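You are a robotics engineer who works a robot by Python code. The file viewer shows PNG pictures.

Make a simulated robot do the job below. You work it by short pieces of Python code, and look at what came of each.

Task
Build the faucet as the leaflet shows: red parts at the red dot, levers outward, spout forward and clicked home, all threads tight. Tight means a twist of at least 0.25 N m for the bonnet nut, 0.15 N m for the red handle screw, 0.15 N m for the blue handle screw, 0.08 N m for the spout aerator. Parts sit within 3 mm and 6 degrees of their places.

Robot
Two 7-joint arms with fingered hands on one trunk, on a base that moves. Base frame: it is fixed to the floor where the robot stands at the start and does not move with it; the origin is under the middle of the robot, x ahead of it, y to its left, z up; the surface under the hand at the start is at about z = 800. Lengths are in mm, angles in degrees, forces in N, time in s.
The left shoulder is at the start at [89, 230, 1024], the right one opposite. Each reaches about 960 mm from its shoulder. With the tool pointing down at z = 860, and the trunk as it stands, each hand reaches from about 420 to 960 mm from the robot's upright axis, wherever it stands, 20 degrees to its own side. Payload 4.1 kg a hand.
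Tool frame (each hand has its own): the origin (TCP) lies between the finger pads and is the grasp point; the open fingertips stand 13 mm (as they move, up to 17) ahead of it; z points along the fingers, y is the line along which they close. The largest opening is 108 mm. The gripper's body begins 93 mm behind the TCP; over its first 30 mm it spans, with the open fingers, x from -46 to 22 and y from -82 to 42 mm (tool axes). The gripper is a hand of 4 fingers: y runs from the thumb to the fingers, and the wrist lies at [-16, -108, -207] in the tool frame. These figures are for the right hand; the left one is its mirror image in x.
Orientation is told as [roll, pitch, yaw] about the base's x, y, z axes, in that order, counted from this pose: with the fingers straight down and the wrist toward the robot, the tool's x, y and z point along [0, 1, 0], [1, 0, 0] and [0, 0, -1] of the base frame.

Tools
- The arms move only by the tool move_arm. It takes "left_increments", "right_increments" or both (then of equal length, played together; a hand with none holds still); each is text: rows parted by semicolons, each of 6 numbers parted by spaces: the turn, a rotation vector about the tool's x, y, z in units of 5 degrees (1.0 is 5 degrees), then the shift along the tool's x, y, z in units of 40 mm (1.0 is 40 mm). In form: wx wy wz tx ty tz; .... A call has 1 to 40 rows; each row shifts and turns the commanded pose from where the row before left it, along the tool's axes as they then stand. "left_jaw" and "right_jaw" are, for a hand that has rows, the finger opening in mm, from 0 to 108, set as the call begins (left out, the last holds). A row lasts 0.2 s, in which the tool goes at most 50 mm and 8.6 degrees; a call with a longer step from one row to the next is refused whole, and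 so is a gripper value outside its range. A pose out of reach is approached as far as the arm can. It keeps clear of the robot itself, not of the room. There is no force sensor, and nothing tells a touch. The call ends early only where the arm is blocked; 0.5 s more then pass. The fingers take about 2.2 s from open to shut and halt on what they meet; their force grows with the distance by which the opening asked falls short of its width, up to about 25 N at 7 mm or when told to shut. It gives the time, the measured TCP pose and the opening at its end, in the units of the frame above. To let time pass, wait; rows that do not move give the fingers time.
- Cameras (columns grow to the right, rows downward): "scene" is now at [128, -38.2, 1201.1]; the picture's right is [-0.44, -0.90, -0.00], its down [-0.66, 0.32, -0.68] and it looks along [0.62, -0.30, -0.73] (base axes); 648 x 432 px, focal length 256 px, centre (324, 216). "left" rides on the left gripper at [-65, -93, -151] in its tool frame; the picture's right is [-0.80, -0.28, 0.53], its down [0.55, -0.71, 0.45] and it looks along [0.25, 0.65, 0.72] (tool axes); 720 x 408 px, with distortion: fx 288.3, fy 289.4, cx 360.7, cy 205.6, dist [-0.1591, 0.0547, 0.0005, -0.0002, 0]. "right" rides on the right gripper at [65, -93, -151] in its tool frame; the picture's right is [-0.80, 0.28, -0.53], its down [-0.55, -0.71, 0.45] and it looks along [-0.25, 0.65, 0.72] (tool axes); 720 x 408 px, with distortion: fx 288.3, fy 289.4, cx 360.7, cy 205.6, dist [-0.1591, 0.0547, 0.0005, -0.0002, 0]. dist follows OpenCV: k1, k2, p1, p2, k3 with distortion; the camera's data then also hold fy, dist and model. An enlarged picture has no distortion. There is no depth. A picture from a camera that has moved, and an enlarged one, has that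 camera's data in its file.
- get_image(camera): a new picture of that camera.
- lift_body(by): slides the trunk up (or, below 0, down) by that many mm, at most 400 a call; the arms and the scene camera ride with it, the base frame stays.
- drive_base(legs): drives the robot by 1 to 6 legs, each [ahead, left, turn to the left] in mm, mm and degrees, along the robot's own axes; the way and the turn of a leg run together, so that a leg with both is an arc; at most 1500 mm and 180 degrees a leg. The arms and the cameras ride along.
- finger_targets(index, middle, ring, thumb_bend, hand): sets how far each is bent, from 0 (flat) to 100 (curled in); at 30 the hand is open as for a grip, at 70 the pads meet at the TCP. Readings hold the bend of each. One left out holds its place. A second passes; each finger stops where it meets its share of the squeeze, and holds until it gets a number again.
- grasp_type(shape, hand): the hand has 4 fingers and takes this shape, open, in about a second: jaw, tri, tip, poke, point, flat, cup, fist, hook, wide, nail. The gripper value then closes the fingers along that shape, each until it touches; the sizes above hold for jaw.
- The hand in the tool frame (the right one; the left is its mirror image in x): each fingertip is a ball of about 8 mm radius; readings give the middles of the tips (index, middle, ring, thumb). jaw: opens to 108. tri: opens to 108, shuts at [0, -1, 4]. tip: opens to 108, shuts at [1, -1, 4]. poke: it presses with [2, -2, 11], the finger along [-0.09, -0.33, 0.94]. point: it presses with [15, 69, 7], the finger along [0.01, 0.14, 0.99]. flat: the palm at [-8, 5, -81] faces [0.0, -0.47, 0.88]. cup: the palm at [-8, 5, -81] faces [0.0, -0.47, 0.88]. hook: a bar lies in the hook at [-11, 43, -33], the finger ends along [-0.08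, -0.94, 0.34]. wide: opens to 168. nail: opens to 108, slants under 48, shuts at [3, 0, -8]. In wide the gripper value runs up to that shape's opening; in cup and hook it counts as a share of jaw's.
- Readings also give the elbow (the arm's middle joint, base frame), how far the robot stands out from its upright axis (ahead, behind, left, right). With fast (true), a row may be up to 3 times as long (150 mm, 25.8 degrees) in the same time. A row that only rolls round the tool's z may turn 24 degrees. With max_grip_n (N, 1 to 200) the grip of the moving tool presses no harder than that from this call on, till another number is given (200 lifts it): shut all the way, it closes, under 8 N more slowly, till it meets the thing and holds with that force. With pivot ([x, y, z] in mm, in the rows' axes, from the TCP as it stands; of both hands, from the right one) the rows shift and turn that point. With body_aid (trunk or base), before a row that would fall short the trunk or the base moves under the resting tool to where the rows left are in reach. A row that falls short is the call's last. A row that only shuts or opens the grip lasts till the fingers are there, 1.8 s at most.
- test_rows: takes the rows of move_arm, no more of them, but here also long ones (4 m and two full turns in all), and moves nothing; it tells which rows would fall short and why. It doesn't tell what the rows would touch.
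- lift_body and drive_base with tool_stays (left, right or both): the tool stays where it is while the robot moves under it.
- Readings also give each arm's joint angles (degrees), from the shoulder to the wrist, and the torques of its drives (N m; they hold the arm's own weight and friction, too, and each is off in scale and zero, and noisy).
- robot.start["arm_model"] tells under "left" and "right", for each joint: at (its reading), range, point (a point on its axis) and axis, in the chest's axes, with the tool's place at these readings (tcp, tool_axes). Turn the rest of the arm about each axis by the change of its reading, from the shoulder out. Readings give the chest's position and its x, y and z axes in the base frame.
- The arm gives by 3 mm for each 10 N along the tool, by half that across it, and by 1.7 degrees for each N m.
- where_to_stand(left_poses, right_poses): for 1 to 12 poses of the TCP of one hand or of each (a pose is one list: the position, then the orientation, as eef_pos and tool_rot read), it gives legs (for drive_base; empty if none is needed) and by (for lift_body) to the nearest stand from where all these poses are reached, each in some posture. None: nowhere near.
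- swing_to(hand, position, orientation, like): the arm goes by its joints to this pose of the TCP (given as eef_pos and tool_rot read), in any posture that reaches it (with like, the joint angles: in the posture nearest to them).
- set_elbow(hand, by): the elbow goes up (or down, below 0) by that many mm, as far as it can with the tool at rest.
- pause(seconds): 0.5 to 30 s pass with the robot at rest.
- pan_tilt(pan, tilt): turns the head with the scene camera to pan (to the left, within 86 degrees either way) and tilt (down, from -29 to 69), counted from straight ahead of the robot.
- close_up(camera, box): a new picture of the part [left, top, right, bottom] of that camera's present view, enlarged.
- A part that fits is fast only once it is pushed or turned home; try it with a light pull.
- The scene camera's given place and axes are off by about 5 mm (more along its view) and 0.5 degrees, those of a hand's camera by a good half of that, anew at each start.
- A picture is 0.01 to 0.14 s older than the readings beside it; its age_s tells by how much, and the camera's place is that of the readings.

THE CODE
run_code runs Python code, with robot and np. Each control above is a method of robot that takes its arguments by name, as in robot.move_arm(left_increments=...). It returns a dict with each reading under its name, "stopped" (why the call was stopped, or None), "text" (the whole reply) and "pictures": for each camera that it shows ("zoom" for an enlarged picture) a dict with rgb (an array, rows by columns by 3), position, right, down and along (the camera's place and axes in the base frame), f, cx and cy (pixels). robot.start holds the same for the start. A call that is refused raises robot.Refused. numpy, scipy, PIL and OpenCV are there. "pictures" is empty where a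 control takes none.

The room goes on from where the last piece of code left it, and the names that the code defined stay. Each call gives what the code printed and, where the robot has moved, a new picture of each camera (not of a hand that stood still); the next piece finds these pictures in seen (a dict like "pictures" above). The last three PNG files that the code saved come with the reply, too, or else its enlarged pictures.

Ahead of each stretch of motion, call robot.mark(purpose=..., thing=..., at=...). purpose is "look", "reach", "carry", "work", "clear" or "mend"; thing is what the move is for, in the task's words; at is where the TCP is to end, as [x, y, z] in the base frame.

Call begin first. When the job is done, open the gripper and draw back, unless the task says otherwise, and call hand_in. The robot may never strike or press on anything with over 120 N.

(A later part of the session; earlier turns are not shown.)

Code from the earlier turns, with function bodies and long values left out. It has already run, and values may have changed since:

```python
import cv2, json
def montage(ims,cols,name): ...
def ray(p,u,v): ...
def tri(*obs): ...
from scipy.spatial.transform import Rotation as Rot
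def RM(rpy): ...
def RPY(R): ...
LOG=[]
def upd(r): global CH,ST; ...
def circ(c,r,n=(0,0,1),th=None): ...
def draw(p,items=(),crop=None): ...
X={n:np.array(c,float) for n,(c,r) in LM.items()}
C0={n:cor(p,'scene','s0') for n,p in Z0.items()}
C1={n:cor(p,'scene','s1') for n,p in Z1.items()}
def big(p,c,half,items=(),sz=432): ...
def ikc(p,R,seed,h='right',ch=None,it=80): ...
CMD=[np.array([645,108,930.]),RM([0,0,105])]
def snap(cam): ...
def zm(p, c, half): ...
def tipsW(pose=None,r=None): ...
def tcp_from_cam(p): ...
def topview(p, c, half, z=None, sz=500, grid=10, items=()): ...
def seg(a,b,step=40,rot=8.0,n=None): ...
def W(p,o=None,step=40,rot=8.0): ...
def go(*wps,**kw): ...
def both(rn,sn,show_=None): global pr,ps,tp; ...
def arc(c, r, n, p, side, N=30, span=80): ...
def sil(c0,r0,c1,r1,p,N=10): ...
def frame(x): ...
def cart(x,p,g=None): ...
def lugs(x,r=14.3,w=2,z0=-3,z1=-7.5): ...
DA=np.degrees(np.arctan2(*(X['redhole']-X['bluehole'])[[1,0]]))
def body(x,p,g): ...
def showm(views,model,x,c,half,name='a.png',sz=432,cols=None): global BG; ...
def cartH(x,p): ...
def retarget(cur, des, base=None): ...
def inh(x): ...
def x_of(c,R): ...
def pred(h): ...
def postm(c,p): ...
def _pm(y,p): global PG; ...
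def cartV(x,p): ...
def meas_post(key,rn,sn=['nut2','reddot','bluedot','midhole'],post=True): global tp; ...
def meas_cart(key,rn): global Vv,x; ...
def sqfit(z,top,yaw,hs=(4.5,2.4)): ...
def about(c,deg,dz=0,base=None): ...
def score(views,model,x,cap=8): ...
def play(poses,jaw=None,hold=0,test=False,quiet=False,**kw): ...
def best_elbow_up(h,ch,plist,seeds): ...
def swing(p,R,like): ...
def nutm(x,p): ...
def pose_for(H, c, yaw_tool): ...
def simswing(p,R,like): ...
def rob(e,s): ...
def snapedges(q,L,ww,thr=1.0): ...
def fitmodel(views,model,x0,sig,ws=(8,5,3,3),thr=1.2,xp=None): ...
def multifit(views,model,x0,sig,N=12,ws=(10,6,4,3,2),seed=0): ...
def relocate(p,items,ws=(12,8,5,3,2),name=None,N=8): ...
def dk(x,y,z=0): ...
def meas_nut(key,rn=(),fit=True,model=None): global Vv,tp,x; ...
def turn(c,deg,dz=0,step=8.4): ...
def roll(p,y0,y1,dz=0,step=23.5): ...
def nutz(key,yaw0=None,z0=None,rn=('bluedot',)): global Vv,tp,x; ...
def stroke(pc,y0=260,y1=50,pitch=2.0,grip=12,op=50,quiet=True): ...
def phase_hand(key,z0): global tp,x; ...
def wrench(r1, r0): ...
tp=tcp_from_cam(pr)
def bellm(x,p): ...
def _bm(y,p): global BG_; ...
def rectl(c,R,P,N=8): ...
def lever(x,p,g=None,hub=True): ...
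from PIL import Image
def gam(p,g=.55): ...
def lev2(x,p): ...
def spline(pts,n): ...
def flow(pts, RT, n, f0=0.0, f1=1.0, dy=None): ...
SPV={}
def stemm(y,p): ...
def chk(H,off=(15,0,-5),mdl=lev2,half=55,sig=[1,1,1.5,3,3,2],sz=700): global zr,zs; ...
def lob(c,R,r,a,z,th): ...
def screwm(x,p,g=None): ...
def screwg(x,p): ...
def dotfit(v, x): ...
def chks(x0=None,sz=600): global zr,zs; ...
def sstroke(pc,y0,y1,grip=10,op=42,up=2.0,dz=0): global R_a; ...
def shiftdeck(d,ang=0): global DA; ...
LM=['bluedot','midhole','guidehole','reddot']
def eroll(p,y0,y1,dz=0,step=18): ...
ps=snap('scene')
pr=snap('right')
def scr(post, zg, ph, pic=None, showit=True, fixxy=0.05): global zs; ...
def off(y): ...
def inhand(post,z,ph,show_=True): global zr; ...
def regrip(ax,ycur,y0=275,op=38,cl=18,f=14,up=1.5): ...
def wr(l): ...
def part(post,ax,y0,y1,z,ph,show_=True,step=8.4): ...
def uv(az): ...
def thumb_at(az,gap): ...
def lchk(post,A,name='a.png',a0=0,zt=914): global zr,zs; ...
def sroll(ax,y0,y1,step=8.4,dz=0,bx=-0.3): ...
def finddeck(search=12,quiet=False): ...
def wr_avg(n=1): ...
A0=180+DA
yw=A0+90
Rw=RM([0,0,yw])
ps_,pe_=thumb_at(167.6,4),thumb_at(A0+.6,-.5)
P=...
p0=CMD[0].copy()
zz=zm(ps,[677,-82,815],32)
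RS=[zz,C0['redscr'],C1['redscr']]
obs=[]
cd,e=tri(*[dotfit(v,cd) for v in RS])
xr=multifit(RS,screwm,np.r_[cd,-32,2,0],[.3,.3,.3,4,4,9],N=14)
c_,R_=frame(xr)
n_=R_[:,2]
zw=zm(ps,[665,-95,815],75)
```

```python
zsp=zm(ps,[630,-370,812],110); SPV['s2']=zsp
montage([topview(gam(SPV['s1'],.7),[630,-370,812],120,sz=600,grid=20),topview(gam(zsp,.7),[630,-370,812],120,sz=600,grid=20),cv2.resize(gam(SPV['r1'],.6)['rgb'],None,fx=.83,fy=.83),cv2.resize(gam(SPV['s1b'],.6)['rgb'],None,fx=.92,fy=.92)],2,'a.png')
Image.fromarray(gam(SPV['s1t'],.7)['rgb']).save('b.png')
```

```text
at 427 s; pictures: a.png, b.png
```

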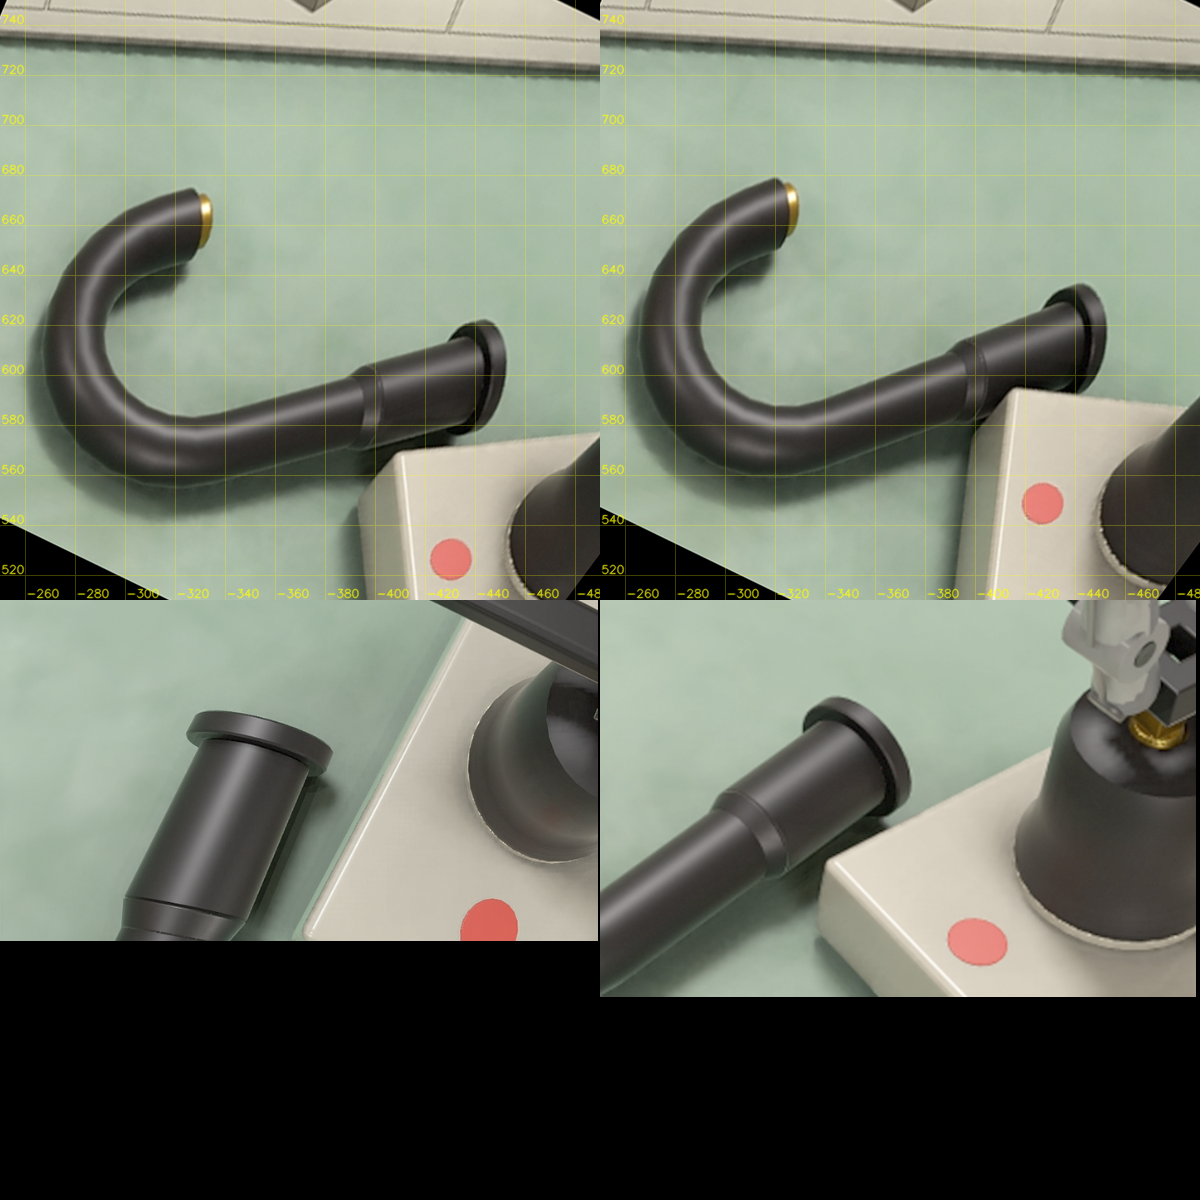

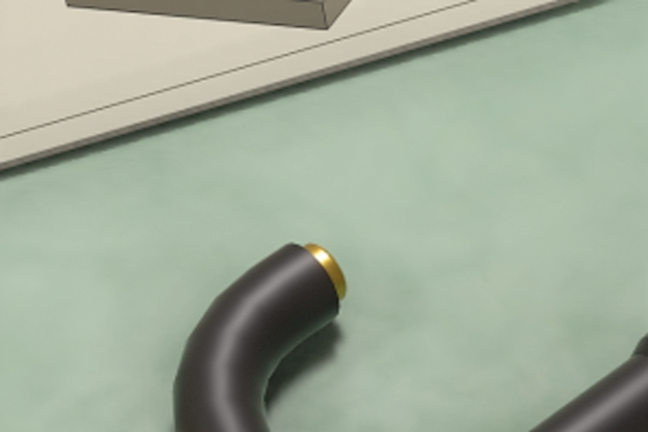

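```python
SP=dict(rf=18.5,hf=5,rs=14,hs=46,ht=52,rt=11.3,H=120,Rb=46.5,e=0,rb=9,lb=6)
def rv2R(v): return Rot.from_rotvec(np.radians(v)).as_matrix()
def spoutc(c,R,p,g):
    ez=R[:,2]; ex=R[:,0]; L=[]; o=p['position']
    side=np.sign((o-c)@ez)
    # flange rims
    for z,face in ((0,-1),(g['hf'],1)):
        cc=c+z*ez; L.append(arc(cc,g['rf'],ez,p,1,24,75))
    cc=c+(g['hf'] if side>0 else 0)*ez
    L+=sil(c+(g['hf']+8)*ez,g['rs'],c+g['hs']*ez,g['rs'],p,10); L.append(arc(c+g['hs']*ez,g['rs'],ez,p,1,16,65))
    L+=sil(c+(g['ht']+5)*ez,g['rt'],c+g['H']*ez,g['rt'],p,16)
    th=np.radians(np.linspace(3,172,44)); C=c+g['H']*ez+g['Rb']*ex; P=C+g['Rb']*(np.outer(-np.cos(th),ex)+np.outer(np.sin(th),ez)); T=np.outer(np.sin(th),ex)+np.outer(np.cos(th),ez)
    w=np.cross(T,o-P); w/=np.linalg.norm(w,axis=1)[:,None]; L+=[P+g['rt']*w,P-g['rt']*w]
    E=c+(g['H']-g['e'])*ez+2*g['Rb']*ex
    L.append(arc(E,g['rt'],ez,p,1,16,70)); L.append(arc(E-g['lb']*ez,g['rb'],ez,p,1,16,60))
    return L
def mkspout(c0,R0_,g=None,keys=()):
    def pose(x): return c0+x[:3],rv2R(x[3:6])@R0_
    def m(x,p):
        gg=dict(g or SP); gg.update(zip(keys,x[6:])); return spoutc(*pose(x),p,gg)
    return m,pose
def Rfrom(ez,ex):
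    ez=np.array(ez,float); ez/=np.linalg.norm(ez); ex=np.array(ex,float); ex=ex-ez*(ex@ez); ex/=np.linalg.norm(ex); return np.stack([ex,np.cross(ez,ex),ez],1)
c0=np.array([595.5,-442,817.]); R0_=Rfrom([570-595.5,-326+442,-6],[1,.22,0])
keys=list(SP); m,pose=mkspout(c0,R0_,keys=keys)
V=[gam(SPV[k],.7) for k in ('s1','r1','s1b','s1t','r1b')]
x0=np.r_[np.zeros(6),[SP[k] for k in keys]]
xsp=fitmodel(V,m,x0,[2,2,1,1.5,1.5,1.5, 1,1.5,1,3,3,.7,4,1.5,3,1,2],ws=(14,10,6,4,3,2))
print(dict(zip(keys,xsp[6:].round(2)))); print(pose(xsp))
montage([draw(v,[np.concatenate(m(xsp,v))]) for v in V[:4]],2,'a.png')
```

```text
fit [ -0.1    4.62  -0.02   1.05  -0.16   1.35  18.49   0.03  14.45  45.35  51.99  11.34 110.62  49.47  -6.11   9.21   8.65] inl 494 of 537
{'rf': np.float64(18.49), 'hf': np.float64(0.03), 'rs': np.float64(14.45), 'hs': np.float64(45.35), 'ht': np.float64(51.99), 'rt': np.float64(11.34), 'H': np.float64(110.62), 'Rb': np.float64(49.47), 'e': np.float64(-6.11), 'rb': np.float64(9.21), 'lb': np.float64(8.65)}
(array([ 595.4 , -437.38,  816.98]), array([[ 0.97,  0.01, -0.24],
       [ 0.24, -0.03,  0.97],
       [ 0.01, -1.  , -0.03]]))
at 427 s; pictures: a.png
```

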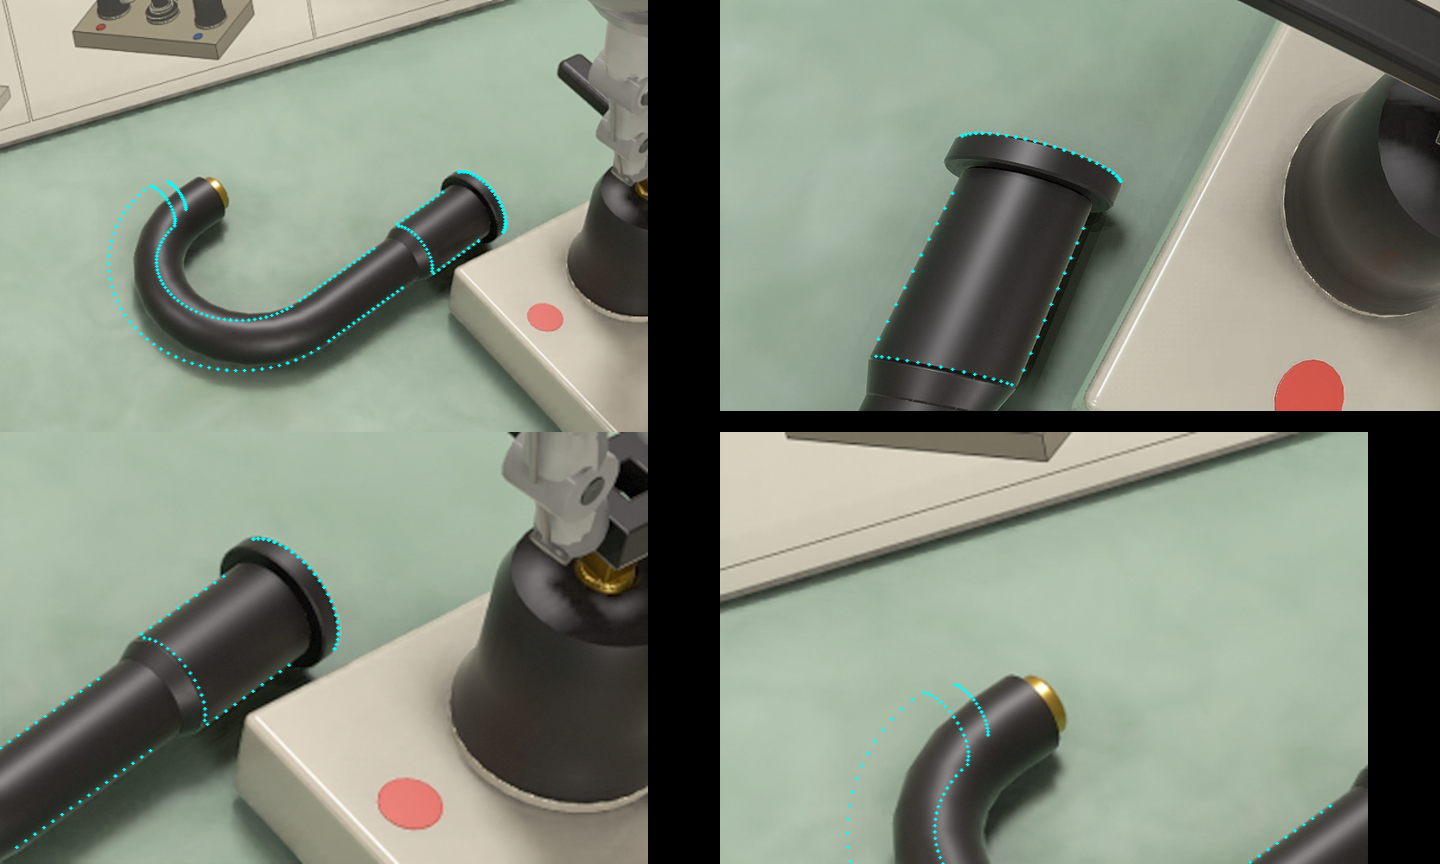

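```python
SP=dict(rf=18.5,hf=5,rs=14.3,hs=45.3,ht=52,rt=11.2,H=107,Rb=46,e=12,rb=9,lb=5)
c0,R0_=pose(xsp); m,pose=mkspout(c0,R0_,keys=keys)
x0=np.r_[np.zeros(6),[SP[k] for k in keys]]
xsp=multifit(V,m,x0,[.5,.5,.5,1,1,1, .5,.3,.5,1,.1,.5,2.5,1,3,.7,1.5],N=10,ws=(10,6,4,3,2))
print(dict(zip(keys,xsp[6:].round(2)))); print(pose(xsp))
montage([draw(v,[np.concatenate(m(xsp,v))]) for v in V[:4]],2,'a.png')
```

```text
score 4.04 [ -0.03   0.     0.16  -0.67   1.    -0.12  18.49   5.88  14.46  45.23  52.    11.33 105.3   44.63  11.87   9.03   4.44]
  score 4.03 [ -0.07  -0.04   0.16  -0.87   1.33  -0.23  18.47   5.87  14.43  45.95  52.    11.44 105.22  44.52  11.78   7.28   5.75]
{'rf': np.float64(18.49), 'hf': np.float64(5.88), 'rs': np.float64(14.46), 'hs': np.float64(45.23), 'ht': np.float64(52.0), 'rt': np.float64(11.33), 'H': np.float64(105.3), 'Rb': np.float64(44.63), 'e': np.float64(11.87), 'rb': np.float64(9.03), 'lb': np.float64(4.44)}
(array([ 595.37, -437.38,  817.14]), array([[ 0.97, -0.  , -0.24],
       [ 0.24, -0.04,  0.97],
       [-0.01, -1.  , -0.04]]))
at 427 s; pictures: a.png
```

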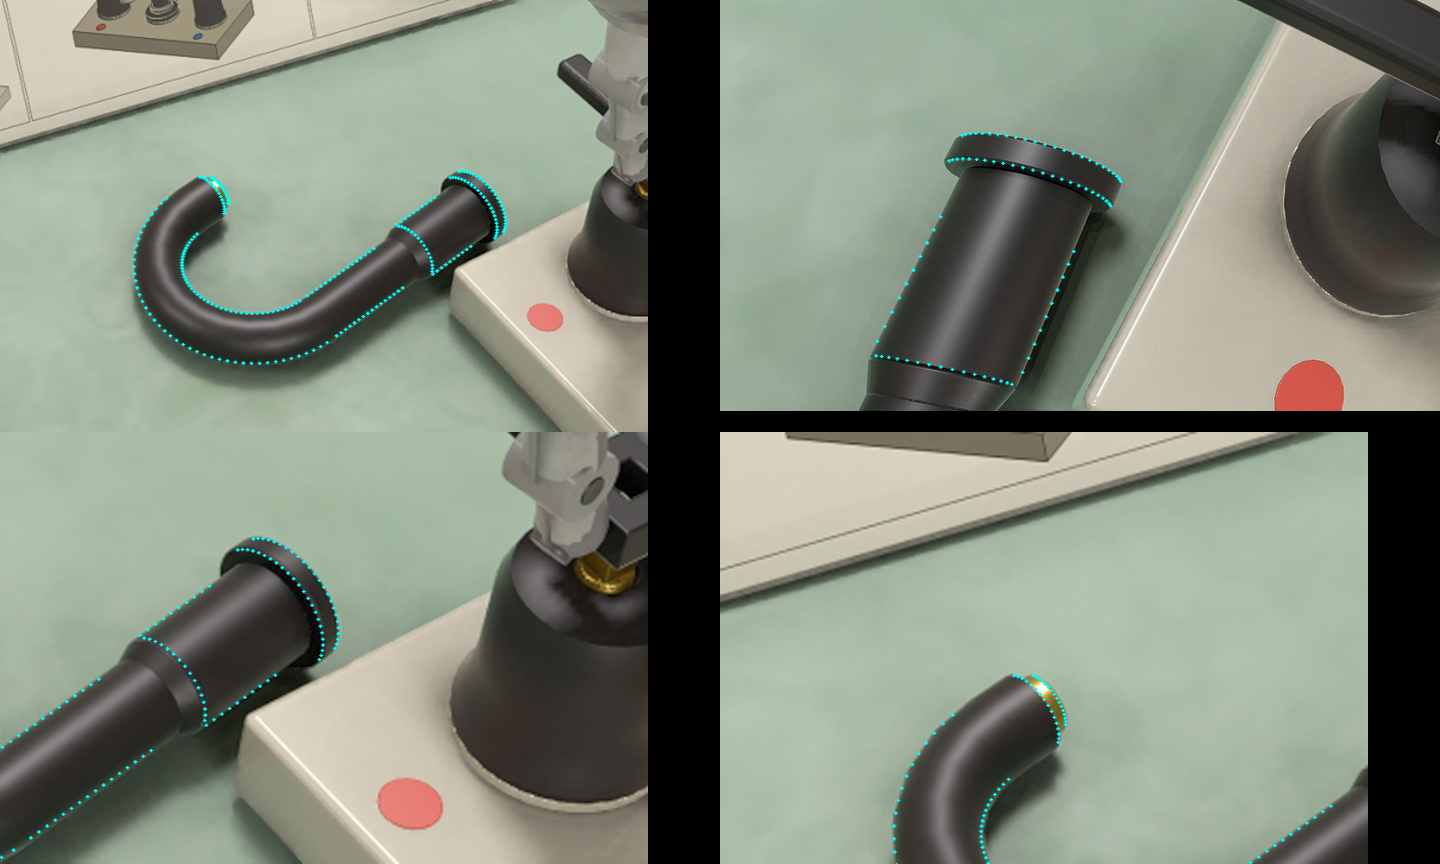

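```python
SP.update(dict(zip(keys,map(float,xsp[6:])))); SPpose0=pose(xsp)
def tiltR(yaw,tau,az): return rv2R(tau*uv(az+90))@RM([0,0,yaw])   # hand's back leans toward az
Rp=tiltR(85,21,175); print(Rp.round(2),RPY(Rp))
cr=np.array([679.3,-82.7,819.9]); nr=np.sin(np.radians(37))*uv(175)+[0,0,np.cos(np.radians(37))]
mid=cr-4.6*nr; pg=mid-Rp@np.array([0.3,-0.3,3.6]); print('grip',pg)
for t in ([9.5,15,4],[-9.5,15,4],[-1,-19,3]): w=pg+Rp@t; print('tip',w.round(1),'depth',((cr-w)@nr).round(1),'nail',(w+9.7*Rp[:,2]).round(1))
peg=circ([643,-123,843],9.5); pt=(peg-pg)@Rp; print('peg in tool x',pt[:,0].min().round(1),pt[pt[:,0].argmin()].round(1))
q=ST['right_joint angles']
for p,R in [([400,-350,960],RM([0,0,200])),([500,-230,950],tiltR(140,10,175)),([620,-100,900],tiltR(95,20,175)),(pg-30*Rp[:,2],Rp),(pg,Rp)]:
    q,ok,mg,E=ikc(np.array(p,float),R,q); print(np.round(p),q.round(0),ok,round(mg),E.round(0))
for yw in (85,120,160,200,240):
    R=RM([0,0,yw])@RM([0,0,85]).T@tiltR(85,-16,175)
    q,ok,mg,E=ikc(np.r_[X['redhole'][:2],920],R,q); print(yw,q.round(0),ok,round(mg),E.round(0))
```

```text
[[-0.93  0.09  0.36]
 [ 0.08  1.   -0.03]
 [-0.36 -0.   -0.93]] [-21.   0.  85.]
grip [681.08 -82.55 819.69]
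tip [675.  -67.  812.6] depth 2.4 nail [678.4 -67.3 803.5]
tip [692.6 -68.5 819.4] depth 7.7 nail [696.1 -68.8 810.3]
tip [ 681.4 -101.7  817.3] depth 4.4 nail [ 684.9 -102.   808.2]
peg in tool x 14.9 [ 14.9 -43.4 -30.7]
[ 400 -350  960] [  79.   73. -102.  107.  -74.   92.   24.] True 23 [ 327. -537. 1324.]
[ 500 -230  950] [ 67.  66. -83.  96. -62.  69.  71.] True 46 [ 345. -524. 1262.]
[ 620 -100  900] [ 66.  52. -83.  88. -78.  33. 115.] True 56 [ 395. -460. 1211.]
[670. -82. 848.] [ 62.  44. -83.  75. -79.  26. 117.] True 55 [ 406. -424. 1166.]
[681. -83. 820.] [ 59.  41. -81.  70. -76.  27. 110.] True 62 [ 403. -412. 1140.]
85 [ 53.  73. -80.  60. -40.  81.  82.] True 34 [ 281. -567. 1230.]
120 [ 65.  66. -95.  53. -48.  95.  56.] True 20 [ 341. -526. 1244.]
160 [  74.   62. -105.   60.  -64.   98.   31.] True 17 [ 372. -498. 1272.]
200 [  80.   63. -107.   77.  -85.   95.   12.] True 20 [ 372. -498. 1302.]
240 [  80.   70. -105.   97. -110.   89.   -6.] True 26 [ 343. -524. 1319.]
at 427 s; pictures: none, as the robot has not moved
```

```python
Rp=tiltR(85,24,175); mid=cr-3.9*nr; pg=mid-Rp@np.array([0.3,-0.3,3.6])
for t in ([9.5,15,4],[-9.5,15,4],[-1,-19,3]): w=pg+Rp@t; print('tip',w.round(1),'depth',((cr-w)@nr).round(1),'nail',(w+9.7*Rp[:,2]).round(1))
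ph_=pg-30*Rp[:,2]
robot.mark(purpose='reach',thing='red handle screw',at=pg.round(1).tolist())
P=flow([[380,-360,965],[500,-230,955],[625,-105,910],ph_-22*Rp[:,2],ph_],Rp,22,0,.92,dy=-155)
play(P,test=True)
play(P,jaw=35)
both([],LM)
zr=gam(zm(pr,cr,50),.8); zs=gam(zm(ps,cr,60),.8)
xa=multifit([gam(zm(pr,cr-5*nr,25),.8)],screwm,np.r_[cr,-37,3,15],[1,1,1,2,2,5],N=8); print(inh(xa)[0],'want',(cr-pg)@Rp+[0,0,30])
T=tipsW(tp)
montage([big(v,cr,48,[np.concatenate(screwm(xa,v)),peg],700)['img'] for v in (zr,zs)],2,'a.png')
```

```text
tip [674.8 -66.9 812.7] depth 2.2 nail [678.7 -67.3 803.8]
tip [692.1 -68.5 820.4] depth 6.5 nail [696.  -68.8 811.5]
tip [ 680.9 -101.6  817.9] depth 3.6 nail [ 684.9 -102.   809. ]
max step 33.0 max rot 7.75
every row is in reach
right fingertips at the last pose, as now bent (base frame): [[663.0, -54.0, 841.0], [679.0, -54.0, 848.0], [667.0, -89.0, 914.0], [668.0, -110.0, 846.0]]
t 431.8 pos [668.1, -80.9, 848.3] rot [-23.9, 0.0, 85.1] open 36.1 stop None
  q [62.7, 45.8, -83.2, 79.3, -86.1, 23.9, 123.5] elbow [401.9, -431.6, 1167.9] chest [6.4, -0.7, 1263.3]
  tips [[8.7, 24.4, 3.8], [-9.4, 24.9, 3.4], [-27.3, -7.7, -57.8], [-2.6, -26.1, 3.0]] bend [57.0, 57.0, 95.0, 56.0] tq [20.41, 6.76, 9.39, -0.11, 1.11, -0.82, 0.05]
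  cmd [668.32 -81.44 847.6 ] [-24.   0.  85.] dev [-0.22  0.54  0.7 ]
   s287 corr [ 0.03 -0.03 -0.09  0.    0.01  0.01] used ['bluedot', 'midhole', 'guidehole', 'reddot'] bad []
tcp by cam [667.27 -81.36 848.06] [-23.86  -0.04  85.15] vs cmd [-1.05  0.08  0.46]
  score 6.21 [677.68 -83.51 823.23 -35.37   0.49  15.6 ]
  score 6.17 [677.63 -83.52 823.25 -35.56   0.61  15.22]
[ 0.39 -1.28 26.98] want [ 1.18 -0.3  29.8 ]
at 432 s; pictures: scene, right, a.png
```

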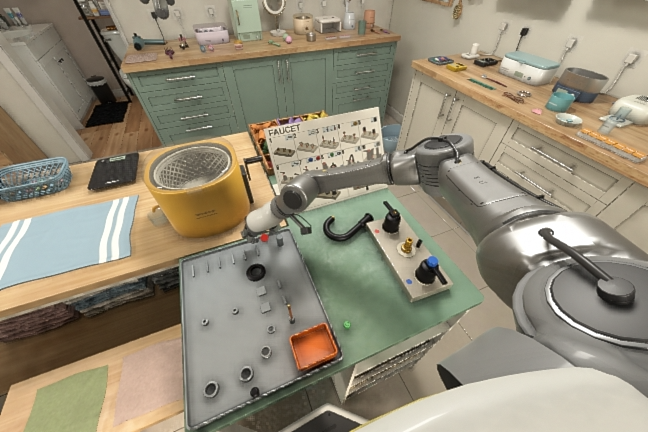

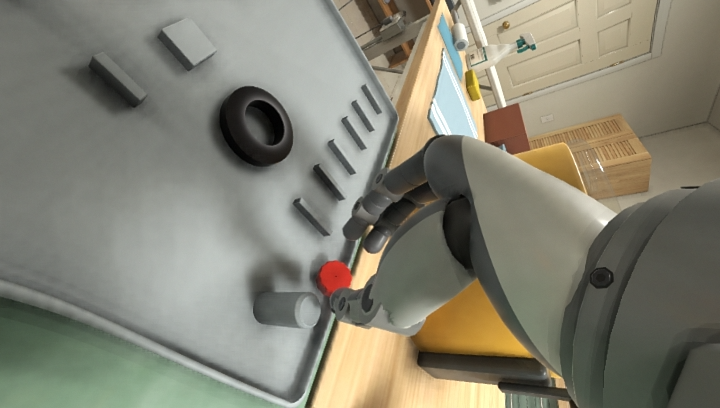

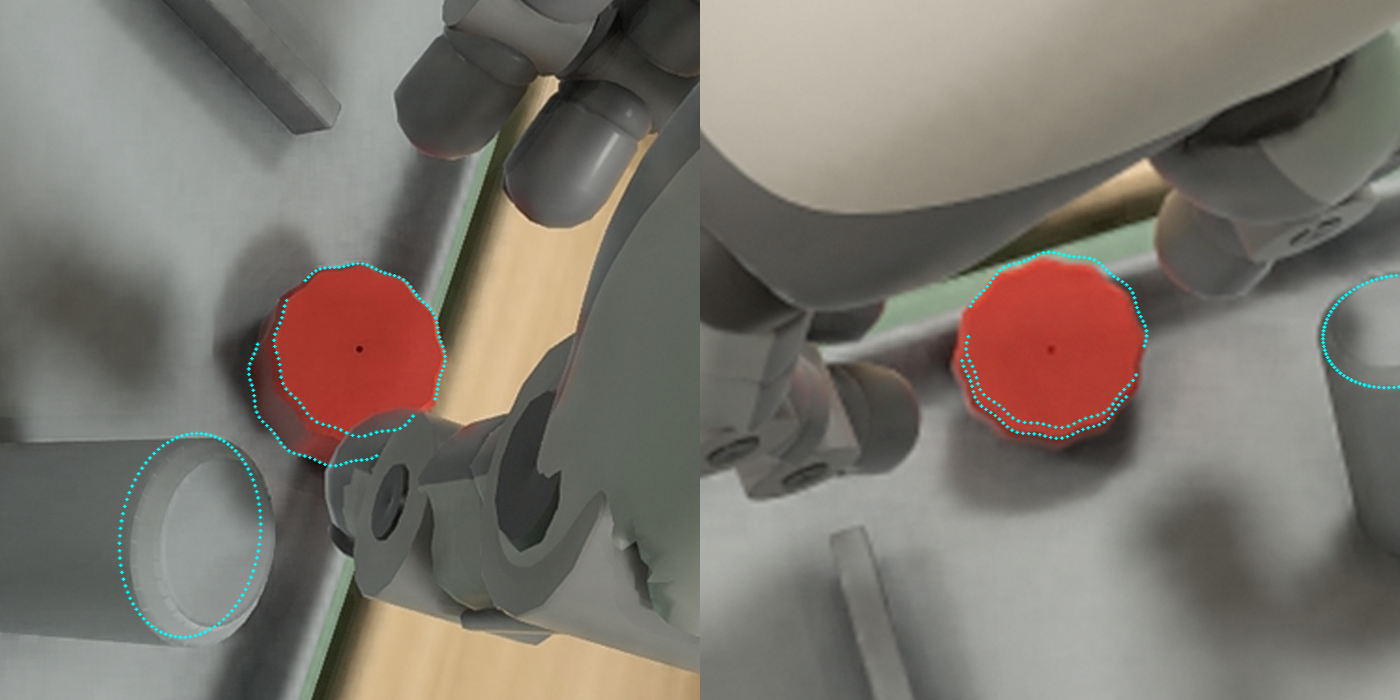

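```python
cd,e=tri(dotfit(zr,xa),dotfit(zs,cr)); print(cd,e,'in tool',(cd-tp[0])@tp[1])
RG3=zm(pr,[571,-25,810],42); RG4=zm(ps,[571,-25,810],42); RGtp=tp
d_tool=(cd-tp[0])@tp[1]-(cr-pg)@Rp
d_scene=(cr-tp[0])@tp[1]-(cr-pg)@Rp
print(d_tool,d_scene)
dd=(d_tool+d_scene)/2
if abs(dd[2]-30)<2.5 and np.abs(dd[:2]).max()<2.5:
    tgt=CMD[0]+Rp@dd
    go(W(CMD[0]+Rp@[dd[0],dd[1],16],step=8),W(tgt,step=5))
    print(wr(ST)[1])
    both([],LM)
    zr=gam(zm(pr,cr,45),.8); zs=gam(zm(ps,cr,50),.8)
    montage([big(v,cr,42,[cr[None]],700)['img'] for v in (zr,zs)],2,'a.png')
```

```text
[678.45 -82.83 821.72] [0.5293047380139809, 0.5293047380140452] in tool [ 0.36 -0.54 28.65]
[-0.82 -0.24 28.85] [-0.85 -0.04 30.85]
t 433.3 pos [679.9, -80.9, 822.4] rot [-24.0, -0.2, 85.0] open 36.2 stop None
  q [59.4, 42.8, -81.1, 73.7, -82.1, 23.9, 115.4] elbow [401.3, -420.2, 1146.8] chest [5.9, -1.2, 1264.0]
  tips [[8.7, 24.4, 3.8], [-9.4, 24.1, 3.0], [-27.3, -7.7, -57.8], [-2.6, -26.1, 3.0]] bend [57.0, 58.0, 95.0, 56.0] tq [17.95, 6.03, 7.86, -1.15, 0.91, -0.33, -0.02]
  cmd [681.16 -82.7  820.67] [-24.   0.  85.] dev [-1.26  1.8   1.73]
[ 0.83 -1.01  0.02 -0.13]
   s289 corr [-0.01  0.05 -0.01  0.    0.    0.01] used ['bluedot', 'midhole', 'guidehole', 'reddot'] bad []
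tcp by cam [679.08 -80.67 823.58] [-23.98  -0.21  85.18] vs cmd [-2.09  2.03  2.91]
at 433 s; pictures: scene, right, a.png
```

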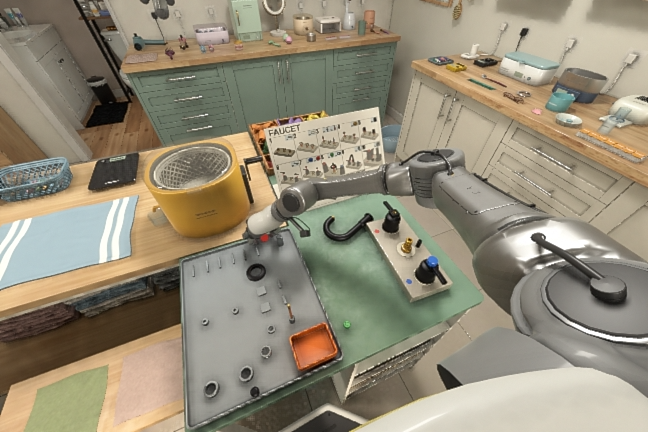

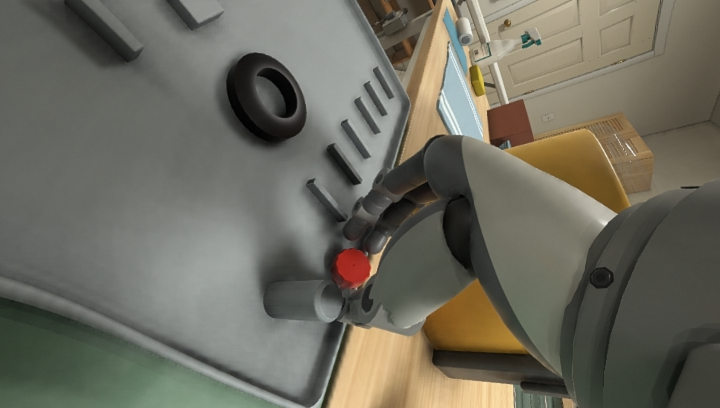

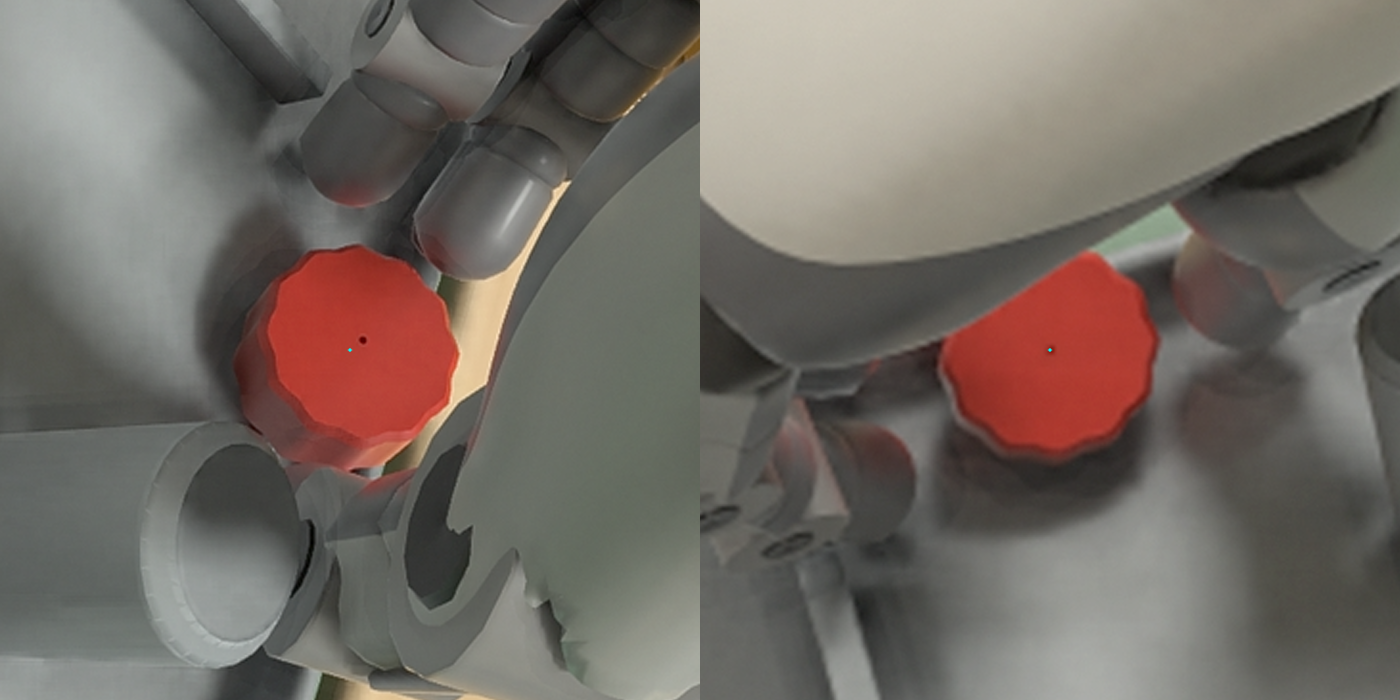

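```python
z2=gam(zm(pr,cr-5*nr,25),.8)
xa=multifit([z2],screwm,np.r_[cr+[0,0,1.5],-37,3,15],[1,1,1,2,2,5],N=8); print('fit in tool',inh(xa)[0])
b,u,v=dotfit(z2,xa); o,d=ray(b,u,v); ot=(o-tp[0])@tp[1]; dt=d@tp[1]
for z in (-1,0,1,2,3): print(z,(ot+dt*(z-ot[2])/dt[2]).round(2))
print('by reading',(cr-np.array(ST['right_eef_pos']))@RM(ST['right_tool_rot']),'want',(cr-pg)@Rp)
print(wrench(ST,LOG[-2]))
T=tipsW(tp); montage([big(z2,cr,30,[np.concatenate(screwm(xa,z2))],600)['img']],1,'a.png')
```

```text
score 7.19 [677.78 -82.43 822.85 -35.31   0.38  15.49]
  score 7.17 [677.69 -82.48 822.93 -35.29   0.51  15.48]
fit in tool [ 1.34 -1.86  0.2 ]
-1 [ 1.87 -2.69 -1.  ]
0 [ 1.45 -2.09  0.  ]
1 [ 1.03 -1.49  1.  ]
2 [ 0.61 -0.89  2.  ]
3 [ 0.19 -0.29  3.  ]
by reading [ 1.42 -1.85  2.1 ] want [ 1.18 -0.3  -0.2 ]
(array([ 2.37,  0.32, -5.04,  0.16,  0.39,  0.41]), array([1.59, 1.17, 1.32, 0.29, 0.26, 0.21]))
at 433 s; pictures: a.png
```

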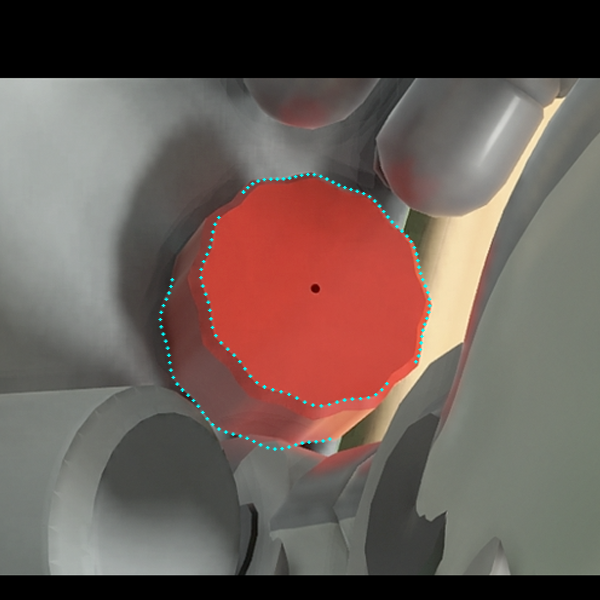

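```python
play([(CMD[0]+Rp@[0.5,-0.6,-0.3],Rp)],jaw=17,hold=5,max_grip_n=7); print(wr(ST)[1])
pr=snap('right'); tp=tcp_from_cam(pr); z1=gam(zm(pr,cr-5*nr,25),.8)
xa=multifit([z1],screwm,np.r_[cr+[0,0,1.5],-37,3,15],[1,1,1,4,4,7],N=8); print('fit in tool',inh(xa)[0]); H=inh(xa)
robot.mark(purpose='carry',thing='red handle screw',at=[*X['redhole'][:2].round(1),917])
p0=CMD[0].copy(); go(W(p0-5*Rp[:,2],step=2.5),W(p0-14*Rp[:,2],step=5))
both([],LM); x0=pred(H)
zr=gam(zm(pr,x0[:3]-5*nr,28),.8); zs=gam(zm(ps,x0[:3]-5*nr,28),.8)
xb=multifit([zr],screwm,x0,[1,1,1,4,4,7],N=8); print('fit in tool',inh(xb)[0])
montage([big(z1,cr,26,[np.concatenate(screwm(xa,z1))],500)['img']]+[big(v,x0[:3],26,[np.concatenate(screwm(xb,v))],500)['img'] for v in (zr,zs)],3,'a.png')
```

```text
t 435.8 pos [679.5, -81.1, 821.9] rot [-23.9, -0.2, 85.2] open 19.7 stop None
  q [59.4, 42.9, -81.1, 73.7, -82.2, 23.9, 115.5] elbow [398.9, -417.9, 1144.4] chest [6.2, -1.2, 1263.9]
  tips [[9.0, 15.3, 3.8], [-8.9, 17.3, 3.0], [-27.1, -4.8, -71.3], [-1.0, -17.8, 3.0]] bend [64.0, 64.0, 100.0, 63.0] tq [18.99, 7.09, 7.92, -1.22, 0.77, -0.34, 0.04]
  cmd [680.54 -83.25 820.75] [-24.   0.  85.] dev [-1.04  2.15  1.15]
[ 0.07 -3.33  0.09  0.02]
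  score 4.33 [676.93 -83.31 824.36 -33.39  -0.03  17.33]
  score 4.14 [677.48 -82.62 823.4  -37.72   1.03  13.47]
fit in tool [ 0.87 -2.47 -1.82]
t 437.1 pos [674.5, -82.9, 833.7] rot [-23.9, -0.1, 85.0] open 19.5 stop None
  q [60.9, 44.4, -82.2, 76.6, -84.2, 23.8, 119.4] elbow [403.1, -428.1, 1156.7] chest [6.3, -1.7, 1264.3]
  tips [[9.0, 15.3, 3.8], [-9.2, 17.4, 3.7], [-27.1, -4.8, -71.3], [-1.0, -17.8, 3.0]] bend [64.0, 63.0, 100.0, 63.0] tq [19.69, 5.82, 9.78, -0.38, 1.26, -0.62, -0.01]
  cmd [674.86 -82.75 833.54] [-24.   0.  85.] dev [-0.36 -0.15  0.16]
   s292 corr [-0.    0.03  0.    0.    0.    0.01] used ['bluedot', 'midhole', 'guidehole', 'reddot'] bad []
tcp by cam [674.05 -84.54 834.57] [-23.99   0.06  85.11] vs cmd [-0.82 -1.78  1.04]
  score 5.40 [673.89 -84.81 834.45 -32.85   7.22  14.05]
  score 5.37 [673.81 -84.9  834.54 -32.6    7.05  13.92]
fit in tool [ 0.17 -0.29  0.06]
at 437 s; pictures: scene, right, a.png
```

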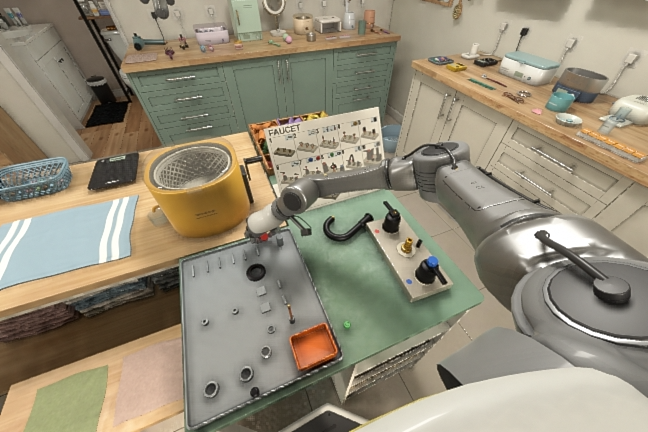

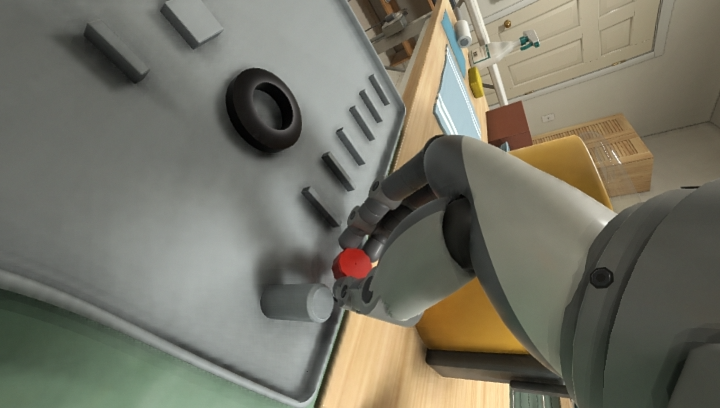

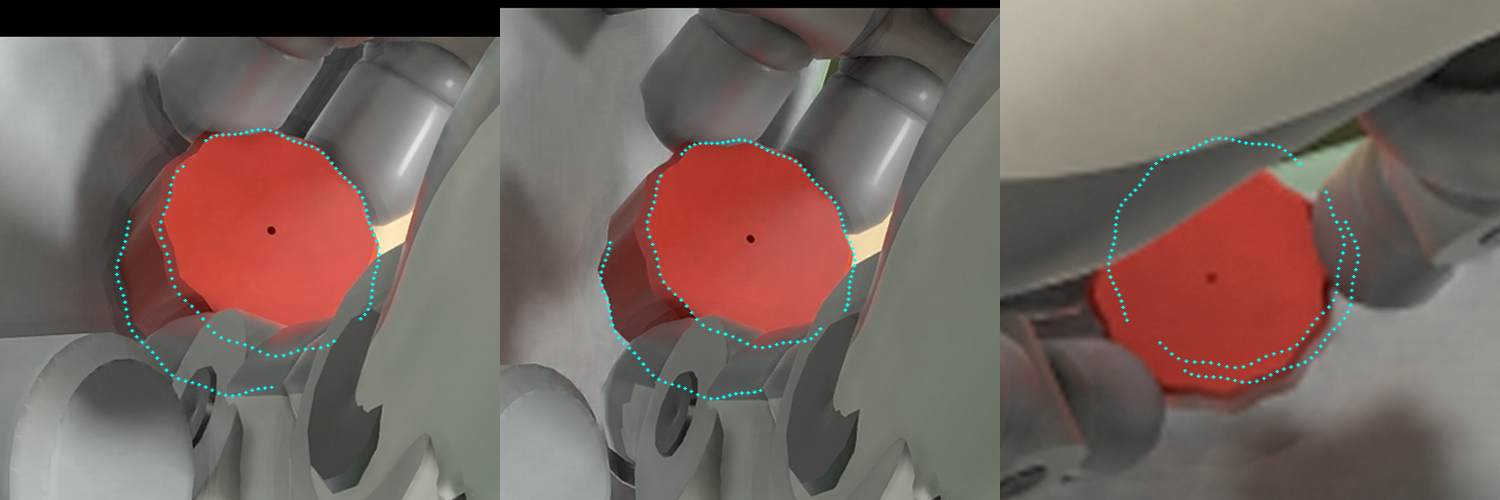

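```python
cd,e=tri(dotfit(zr,xb),dotfit(zs,xb[:3]+[0,2,-2])); print(cd,e)
b,u,v=dotfit(zr,xb); o,d=ray(b,u,v); ot=(o-tp[0])@tp[1]; dt=d@tp[1]; hc=ot+dt*(1.8-ot[2])/dt[2]; print(hc)
H=(hc,tp[1].T@frame(np.r_[xb[:3],-33,4.5,xb[5]])[1])
PRd=X['redhole'][:2]
pT,RT=pose_for(H,[*PRd,928],75); print(pT,RPY(RT))
p0=CMD[0].copy()
P=flow([p0-25*Rp[:,2],[640,-130,905],[575,-310,945],pT+[6,22,12],pT],RT,16,.08,.9)
play(P,test=True); play(P)
x=chks()
```

```text
[675.39 -82.82 831.57] [1.0275813528090059, 1.0275813528090854]
[-0.34  0.92  1.8 ]
[ 530.79 -464.4   929.81] [ 9.28 -1.53 74.88]
max step 39.3 max rot 2.64
every row is in reach
right fingertips at the last pose, as now bent (base frame): [[524.0, -446.0, 928.0], [542.0, -450.0, 925.0], [565.0, -481.0, 996.0], [525.0, -482.0, 927.0]]
t 440.8 pos [529.3, -465.1, 930.1] rot [9.3, -1.9, 75.1] open 17.7 stop None
  q [43.3, 81.1, -68.8, 72.0, -39.8, 68.2, 87.6] elbow [227.2, -592.2, 1240.2] chest [4.9, -3.4, 1263.6]
  tips [[9.7, 15.7, 5.2], [-9.2, 17.4, 3.7], [-27.6, -5.7, -67.9], [-1.0, -17.8, 3.0]] bend [64.0, 63.0, 100.0, 63.0] tq [13.82, 15.38, 8.78, -2.15, 1.47, 0.32, 0.03]
  cmd [ 530.79 -464.4   929.81] [ 9.28 -1.53 74.88] dev [-1.49 -0.7   0.29]
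   r293 corr [ 0.13 -0.3   0.27  0.02  0.08 -0.02] used ['bluedot', 'midhole', 'guidehole', 'reddot'] bad []
   s294 corr [ 0.03 -0.06 -0.07  0.01  0.01  0.02] used ['bluedot', 'midhole', 'guidehole', 'reddot'] bad []
tcp by cam [ 529.   -465.59  929.55] [ 9.4  -1.83 75.09] vs cmd [-1.79 -1.19 -0.26]
pred [ 529.29 -464.66  927.74    0.03   -0.32    4.47]
dot [ 529.5  -464.5   926.97] [0.07615932662405862, 0.0761593266241908]
  score 5.85 [ 529.45 -464.48  926.83    2.98   -1.01    7.05]
  score 5.85 [ 529.45 -464.47  926.82    3.     -0.95    7.01]
inh [-0.6  1.1  2.7]
at 441 s; pictures: scene, right, a.png
```

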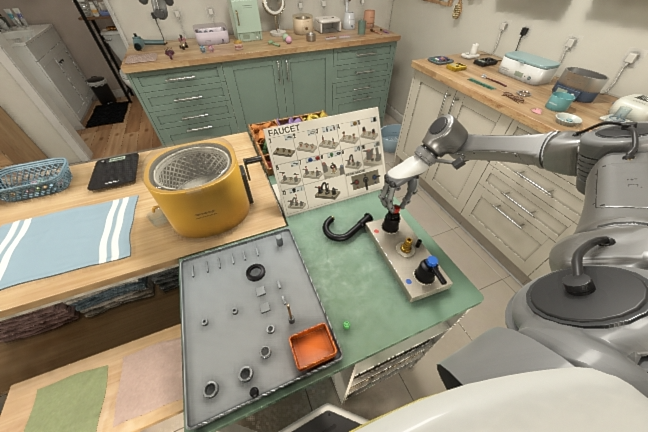

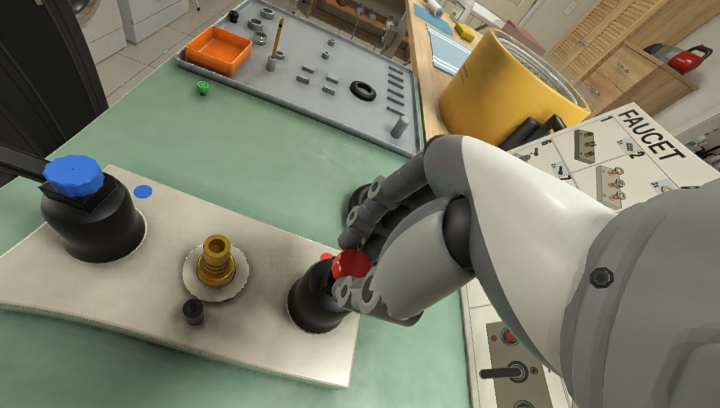

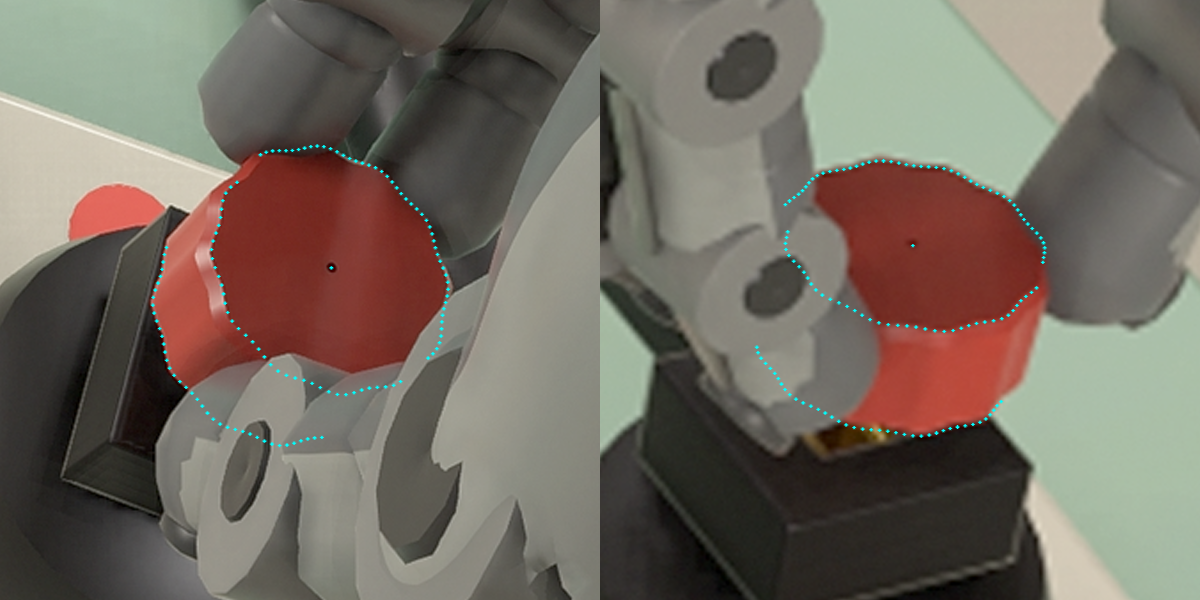

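```python
print(X['redhole'])
PRd=X['redhole'][:2]+[-0.1,0.0]; H=inh(x); cur=frame(x)
a=retarget(cur,frame([*PRd,923.5,0,0,x[5]])); b=retarget(cur,frame([*PRd,918.8,0,0,x[5]]))
go(W(a[0],a[1],step=2),W(b[0],b[1],step=2))
x=chks(); print(wr(ST)[1])
```

```text
[ 531.09 -463.48  867.04]
t 442.3 pos [532.2, -463.2, 921.7] rot [6.2, -1.1, 75.2] open 18.8 stop None
  q [42.4, 81.9, -69.2, 74.4, -40.2, 63.8, 86.0] elbow [221.6, -595.1, 1242.3] chest [4.6, -2.8, 1264.8]
  tips [[10.1, 14.9, 3.0], [-10.0, 17.4, 4.3], [-27.4, -4.6, -69.6], [-0.6, -18.7, 2.7]] bend [64.0, 64.0, 100.0, 63.0] tq [13.09, 15.27, 9.0, -2.49, 1.43, 0.3, 0.03]
  cmd [ 532.17 -463.34  921.84] [ 6.14 -1.33 74.95] dev [ 0.03  0.14 -0.14]
   r295 corr [ 0.14 -0.31 -0.13 -0.    0.02 -0.03] used ['bluedot', 'midhole', 'guidehole', 'reddot'] bad []
   s296 corr [-0.02  0.03  0.03  0.    0.01  0.01] used ['bluedot', 'midhole', 'guidehole', 'reddot'] bad []
tcp by cam [ 530.34 -464.04  921.83] [ 6.24 -1.17 75.18] vs cmd [-1.83 -0.7  -0.01]
pred [ 530.93 -463.    919.11    0.1     0.44    7.04]
dot [ 531.14 -463.23  919.23] [0.02343250376563144, 0.023432503765176426]
  score 5.71 [ 531.07 -463.24  919.15    1.14   -0.29    6.06]
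  score 5.70 [ 531.06 -463.22  919.16    1.1    -0.24    6.15]
inh [-0.8   0.91  2.63]
[ 0.19 -0.57  0.02  0.06]
at 442 s; pictures: scene, right, a.png
```

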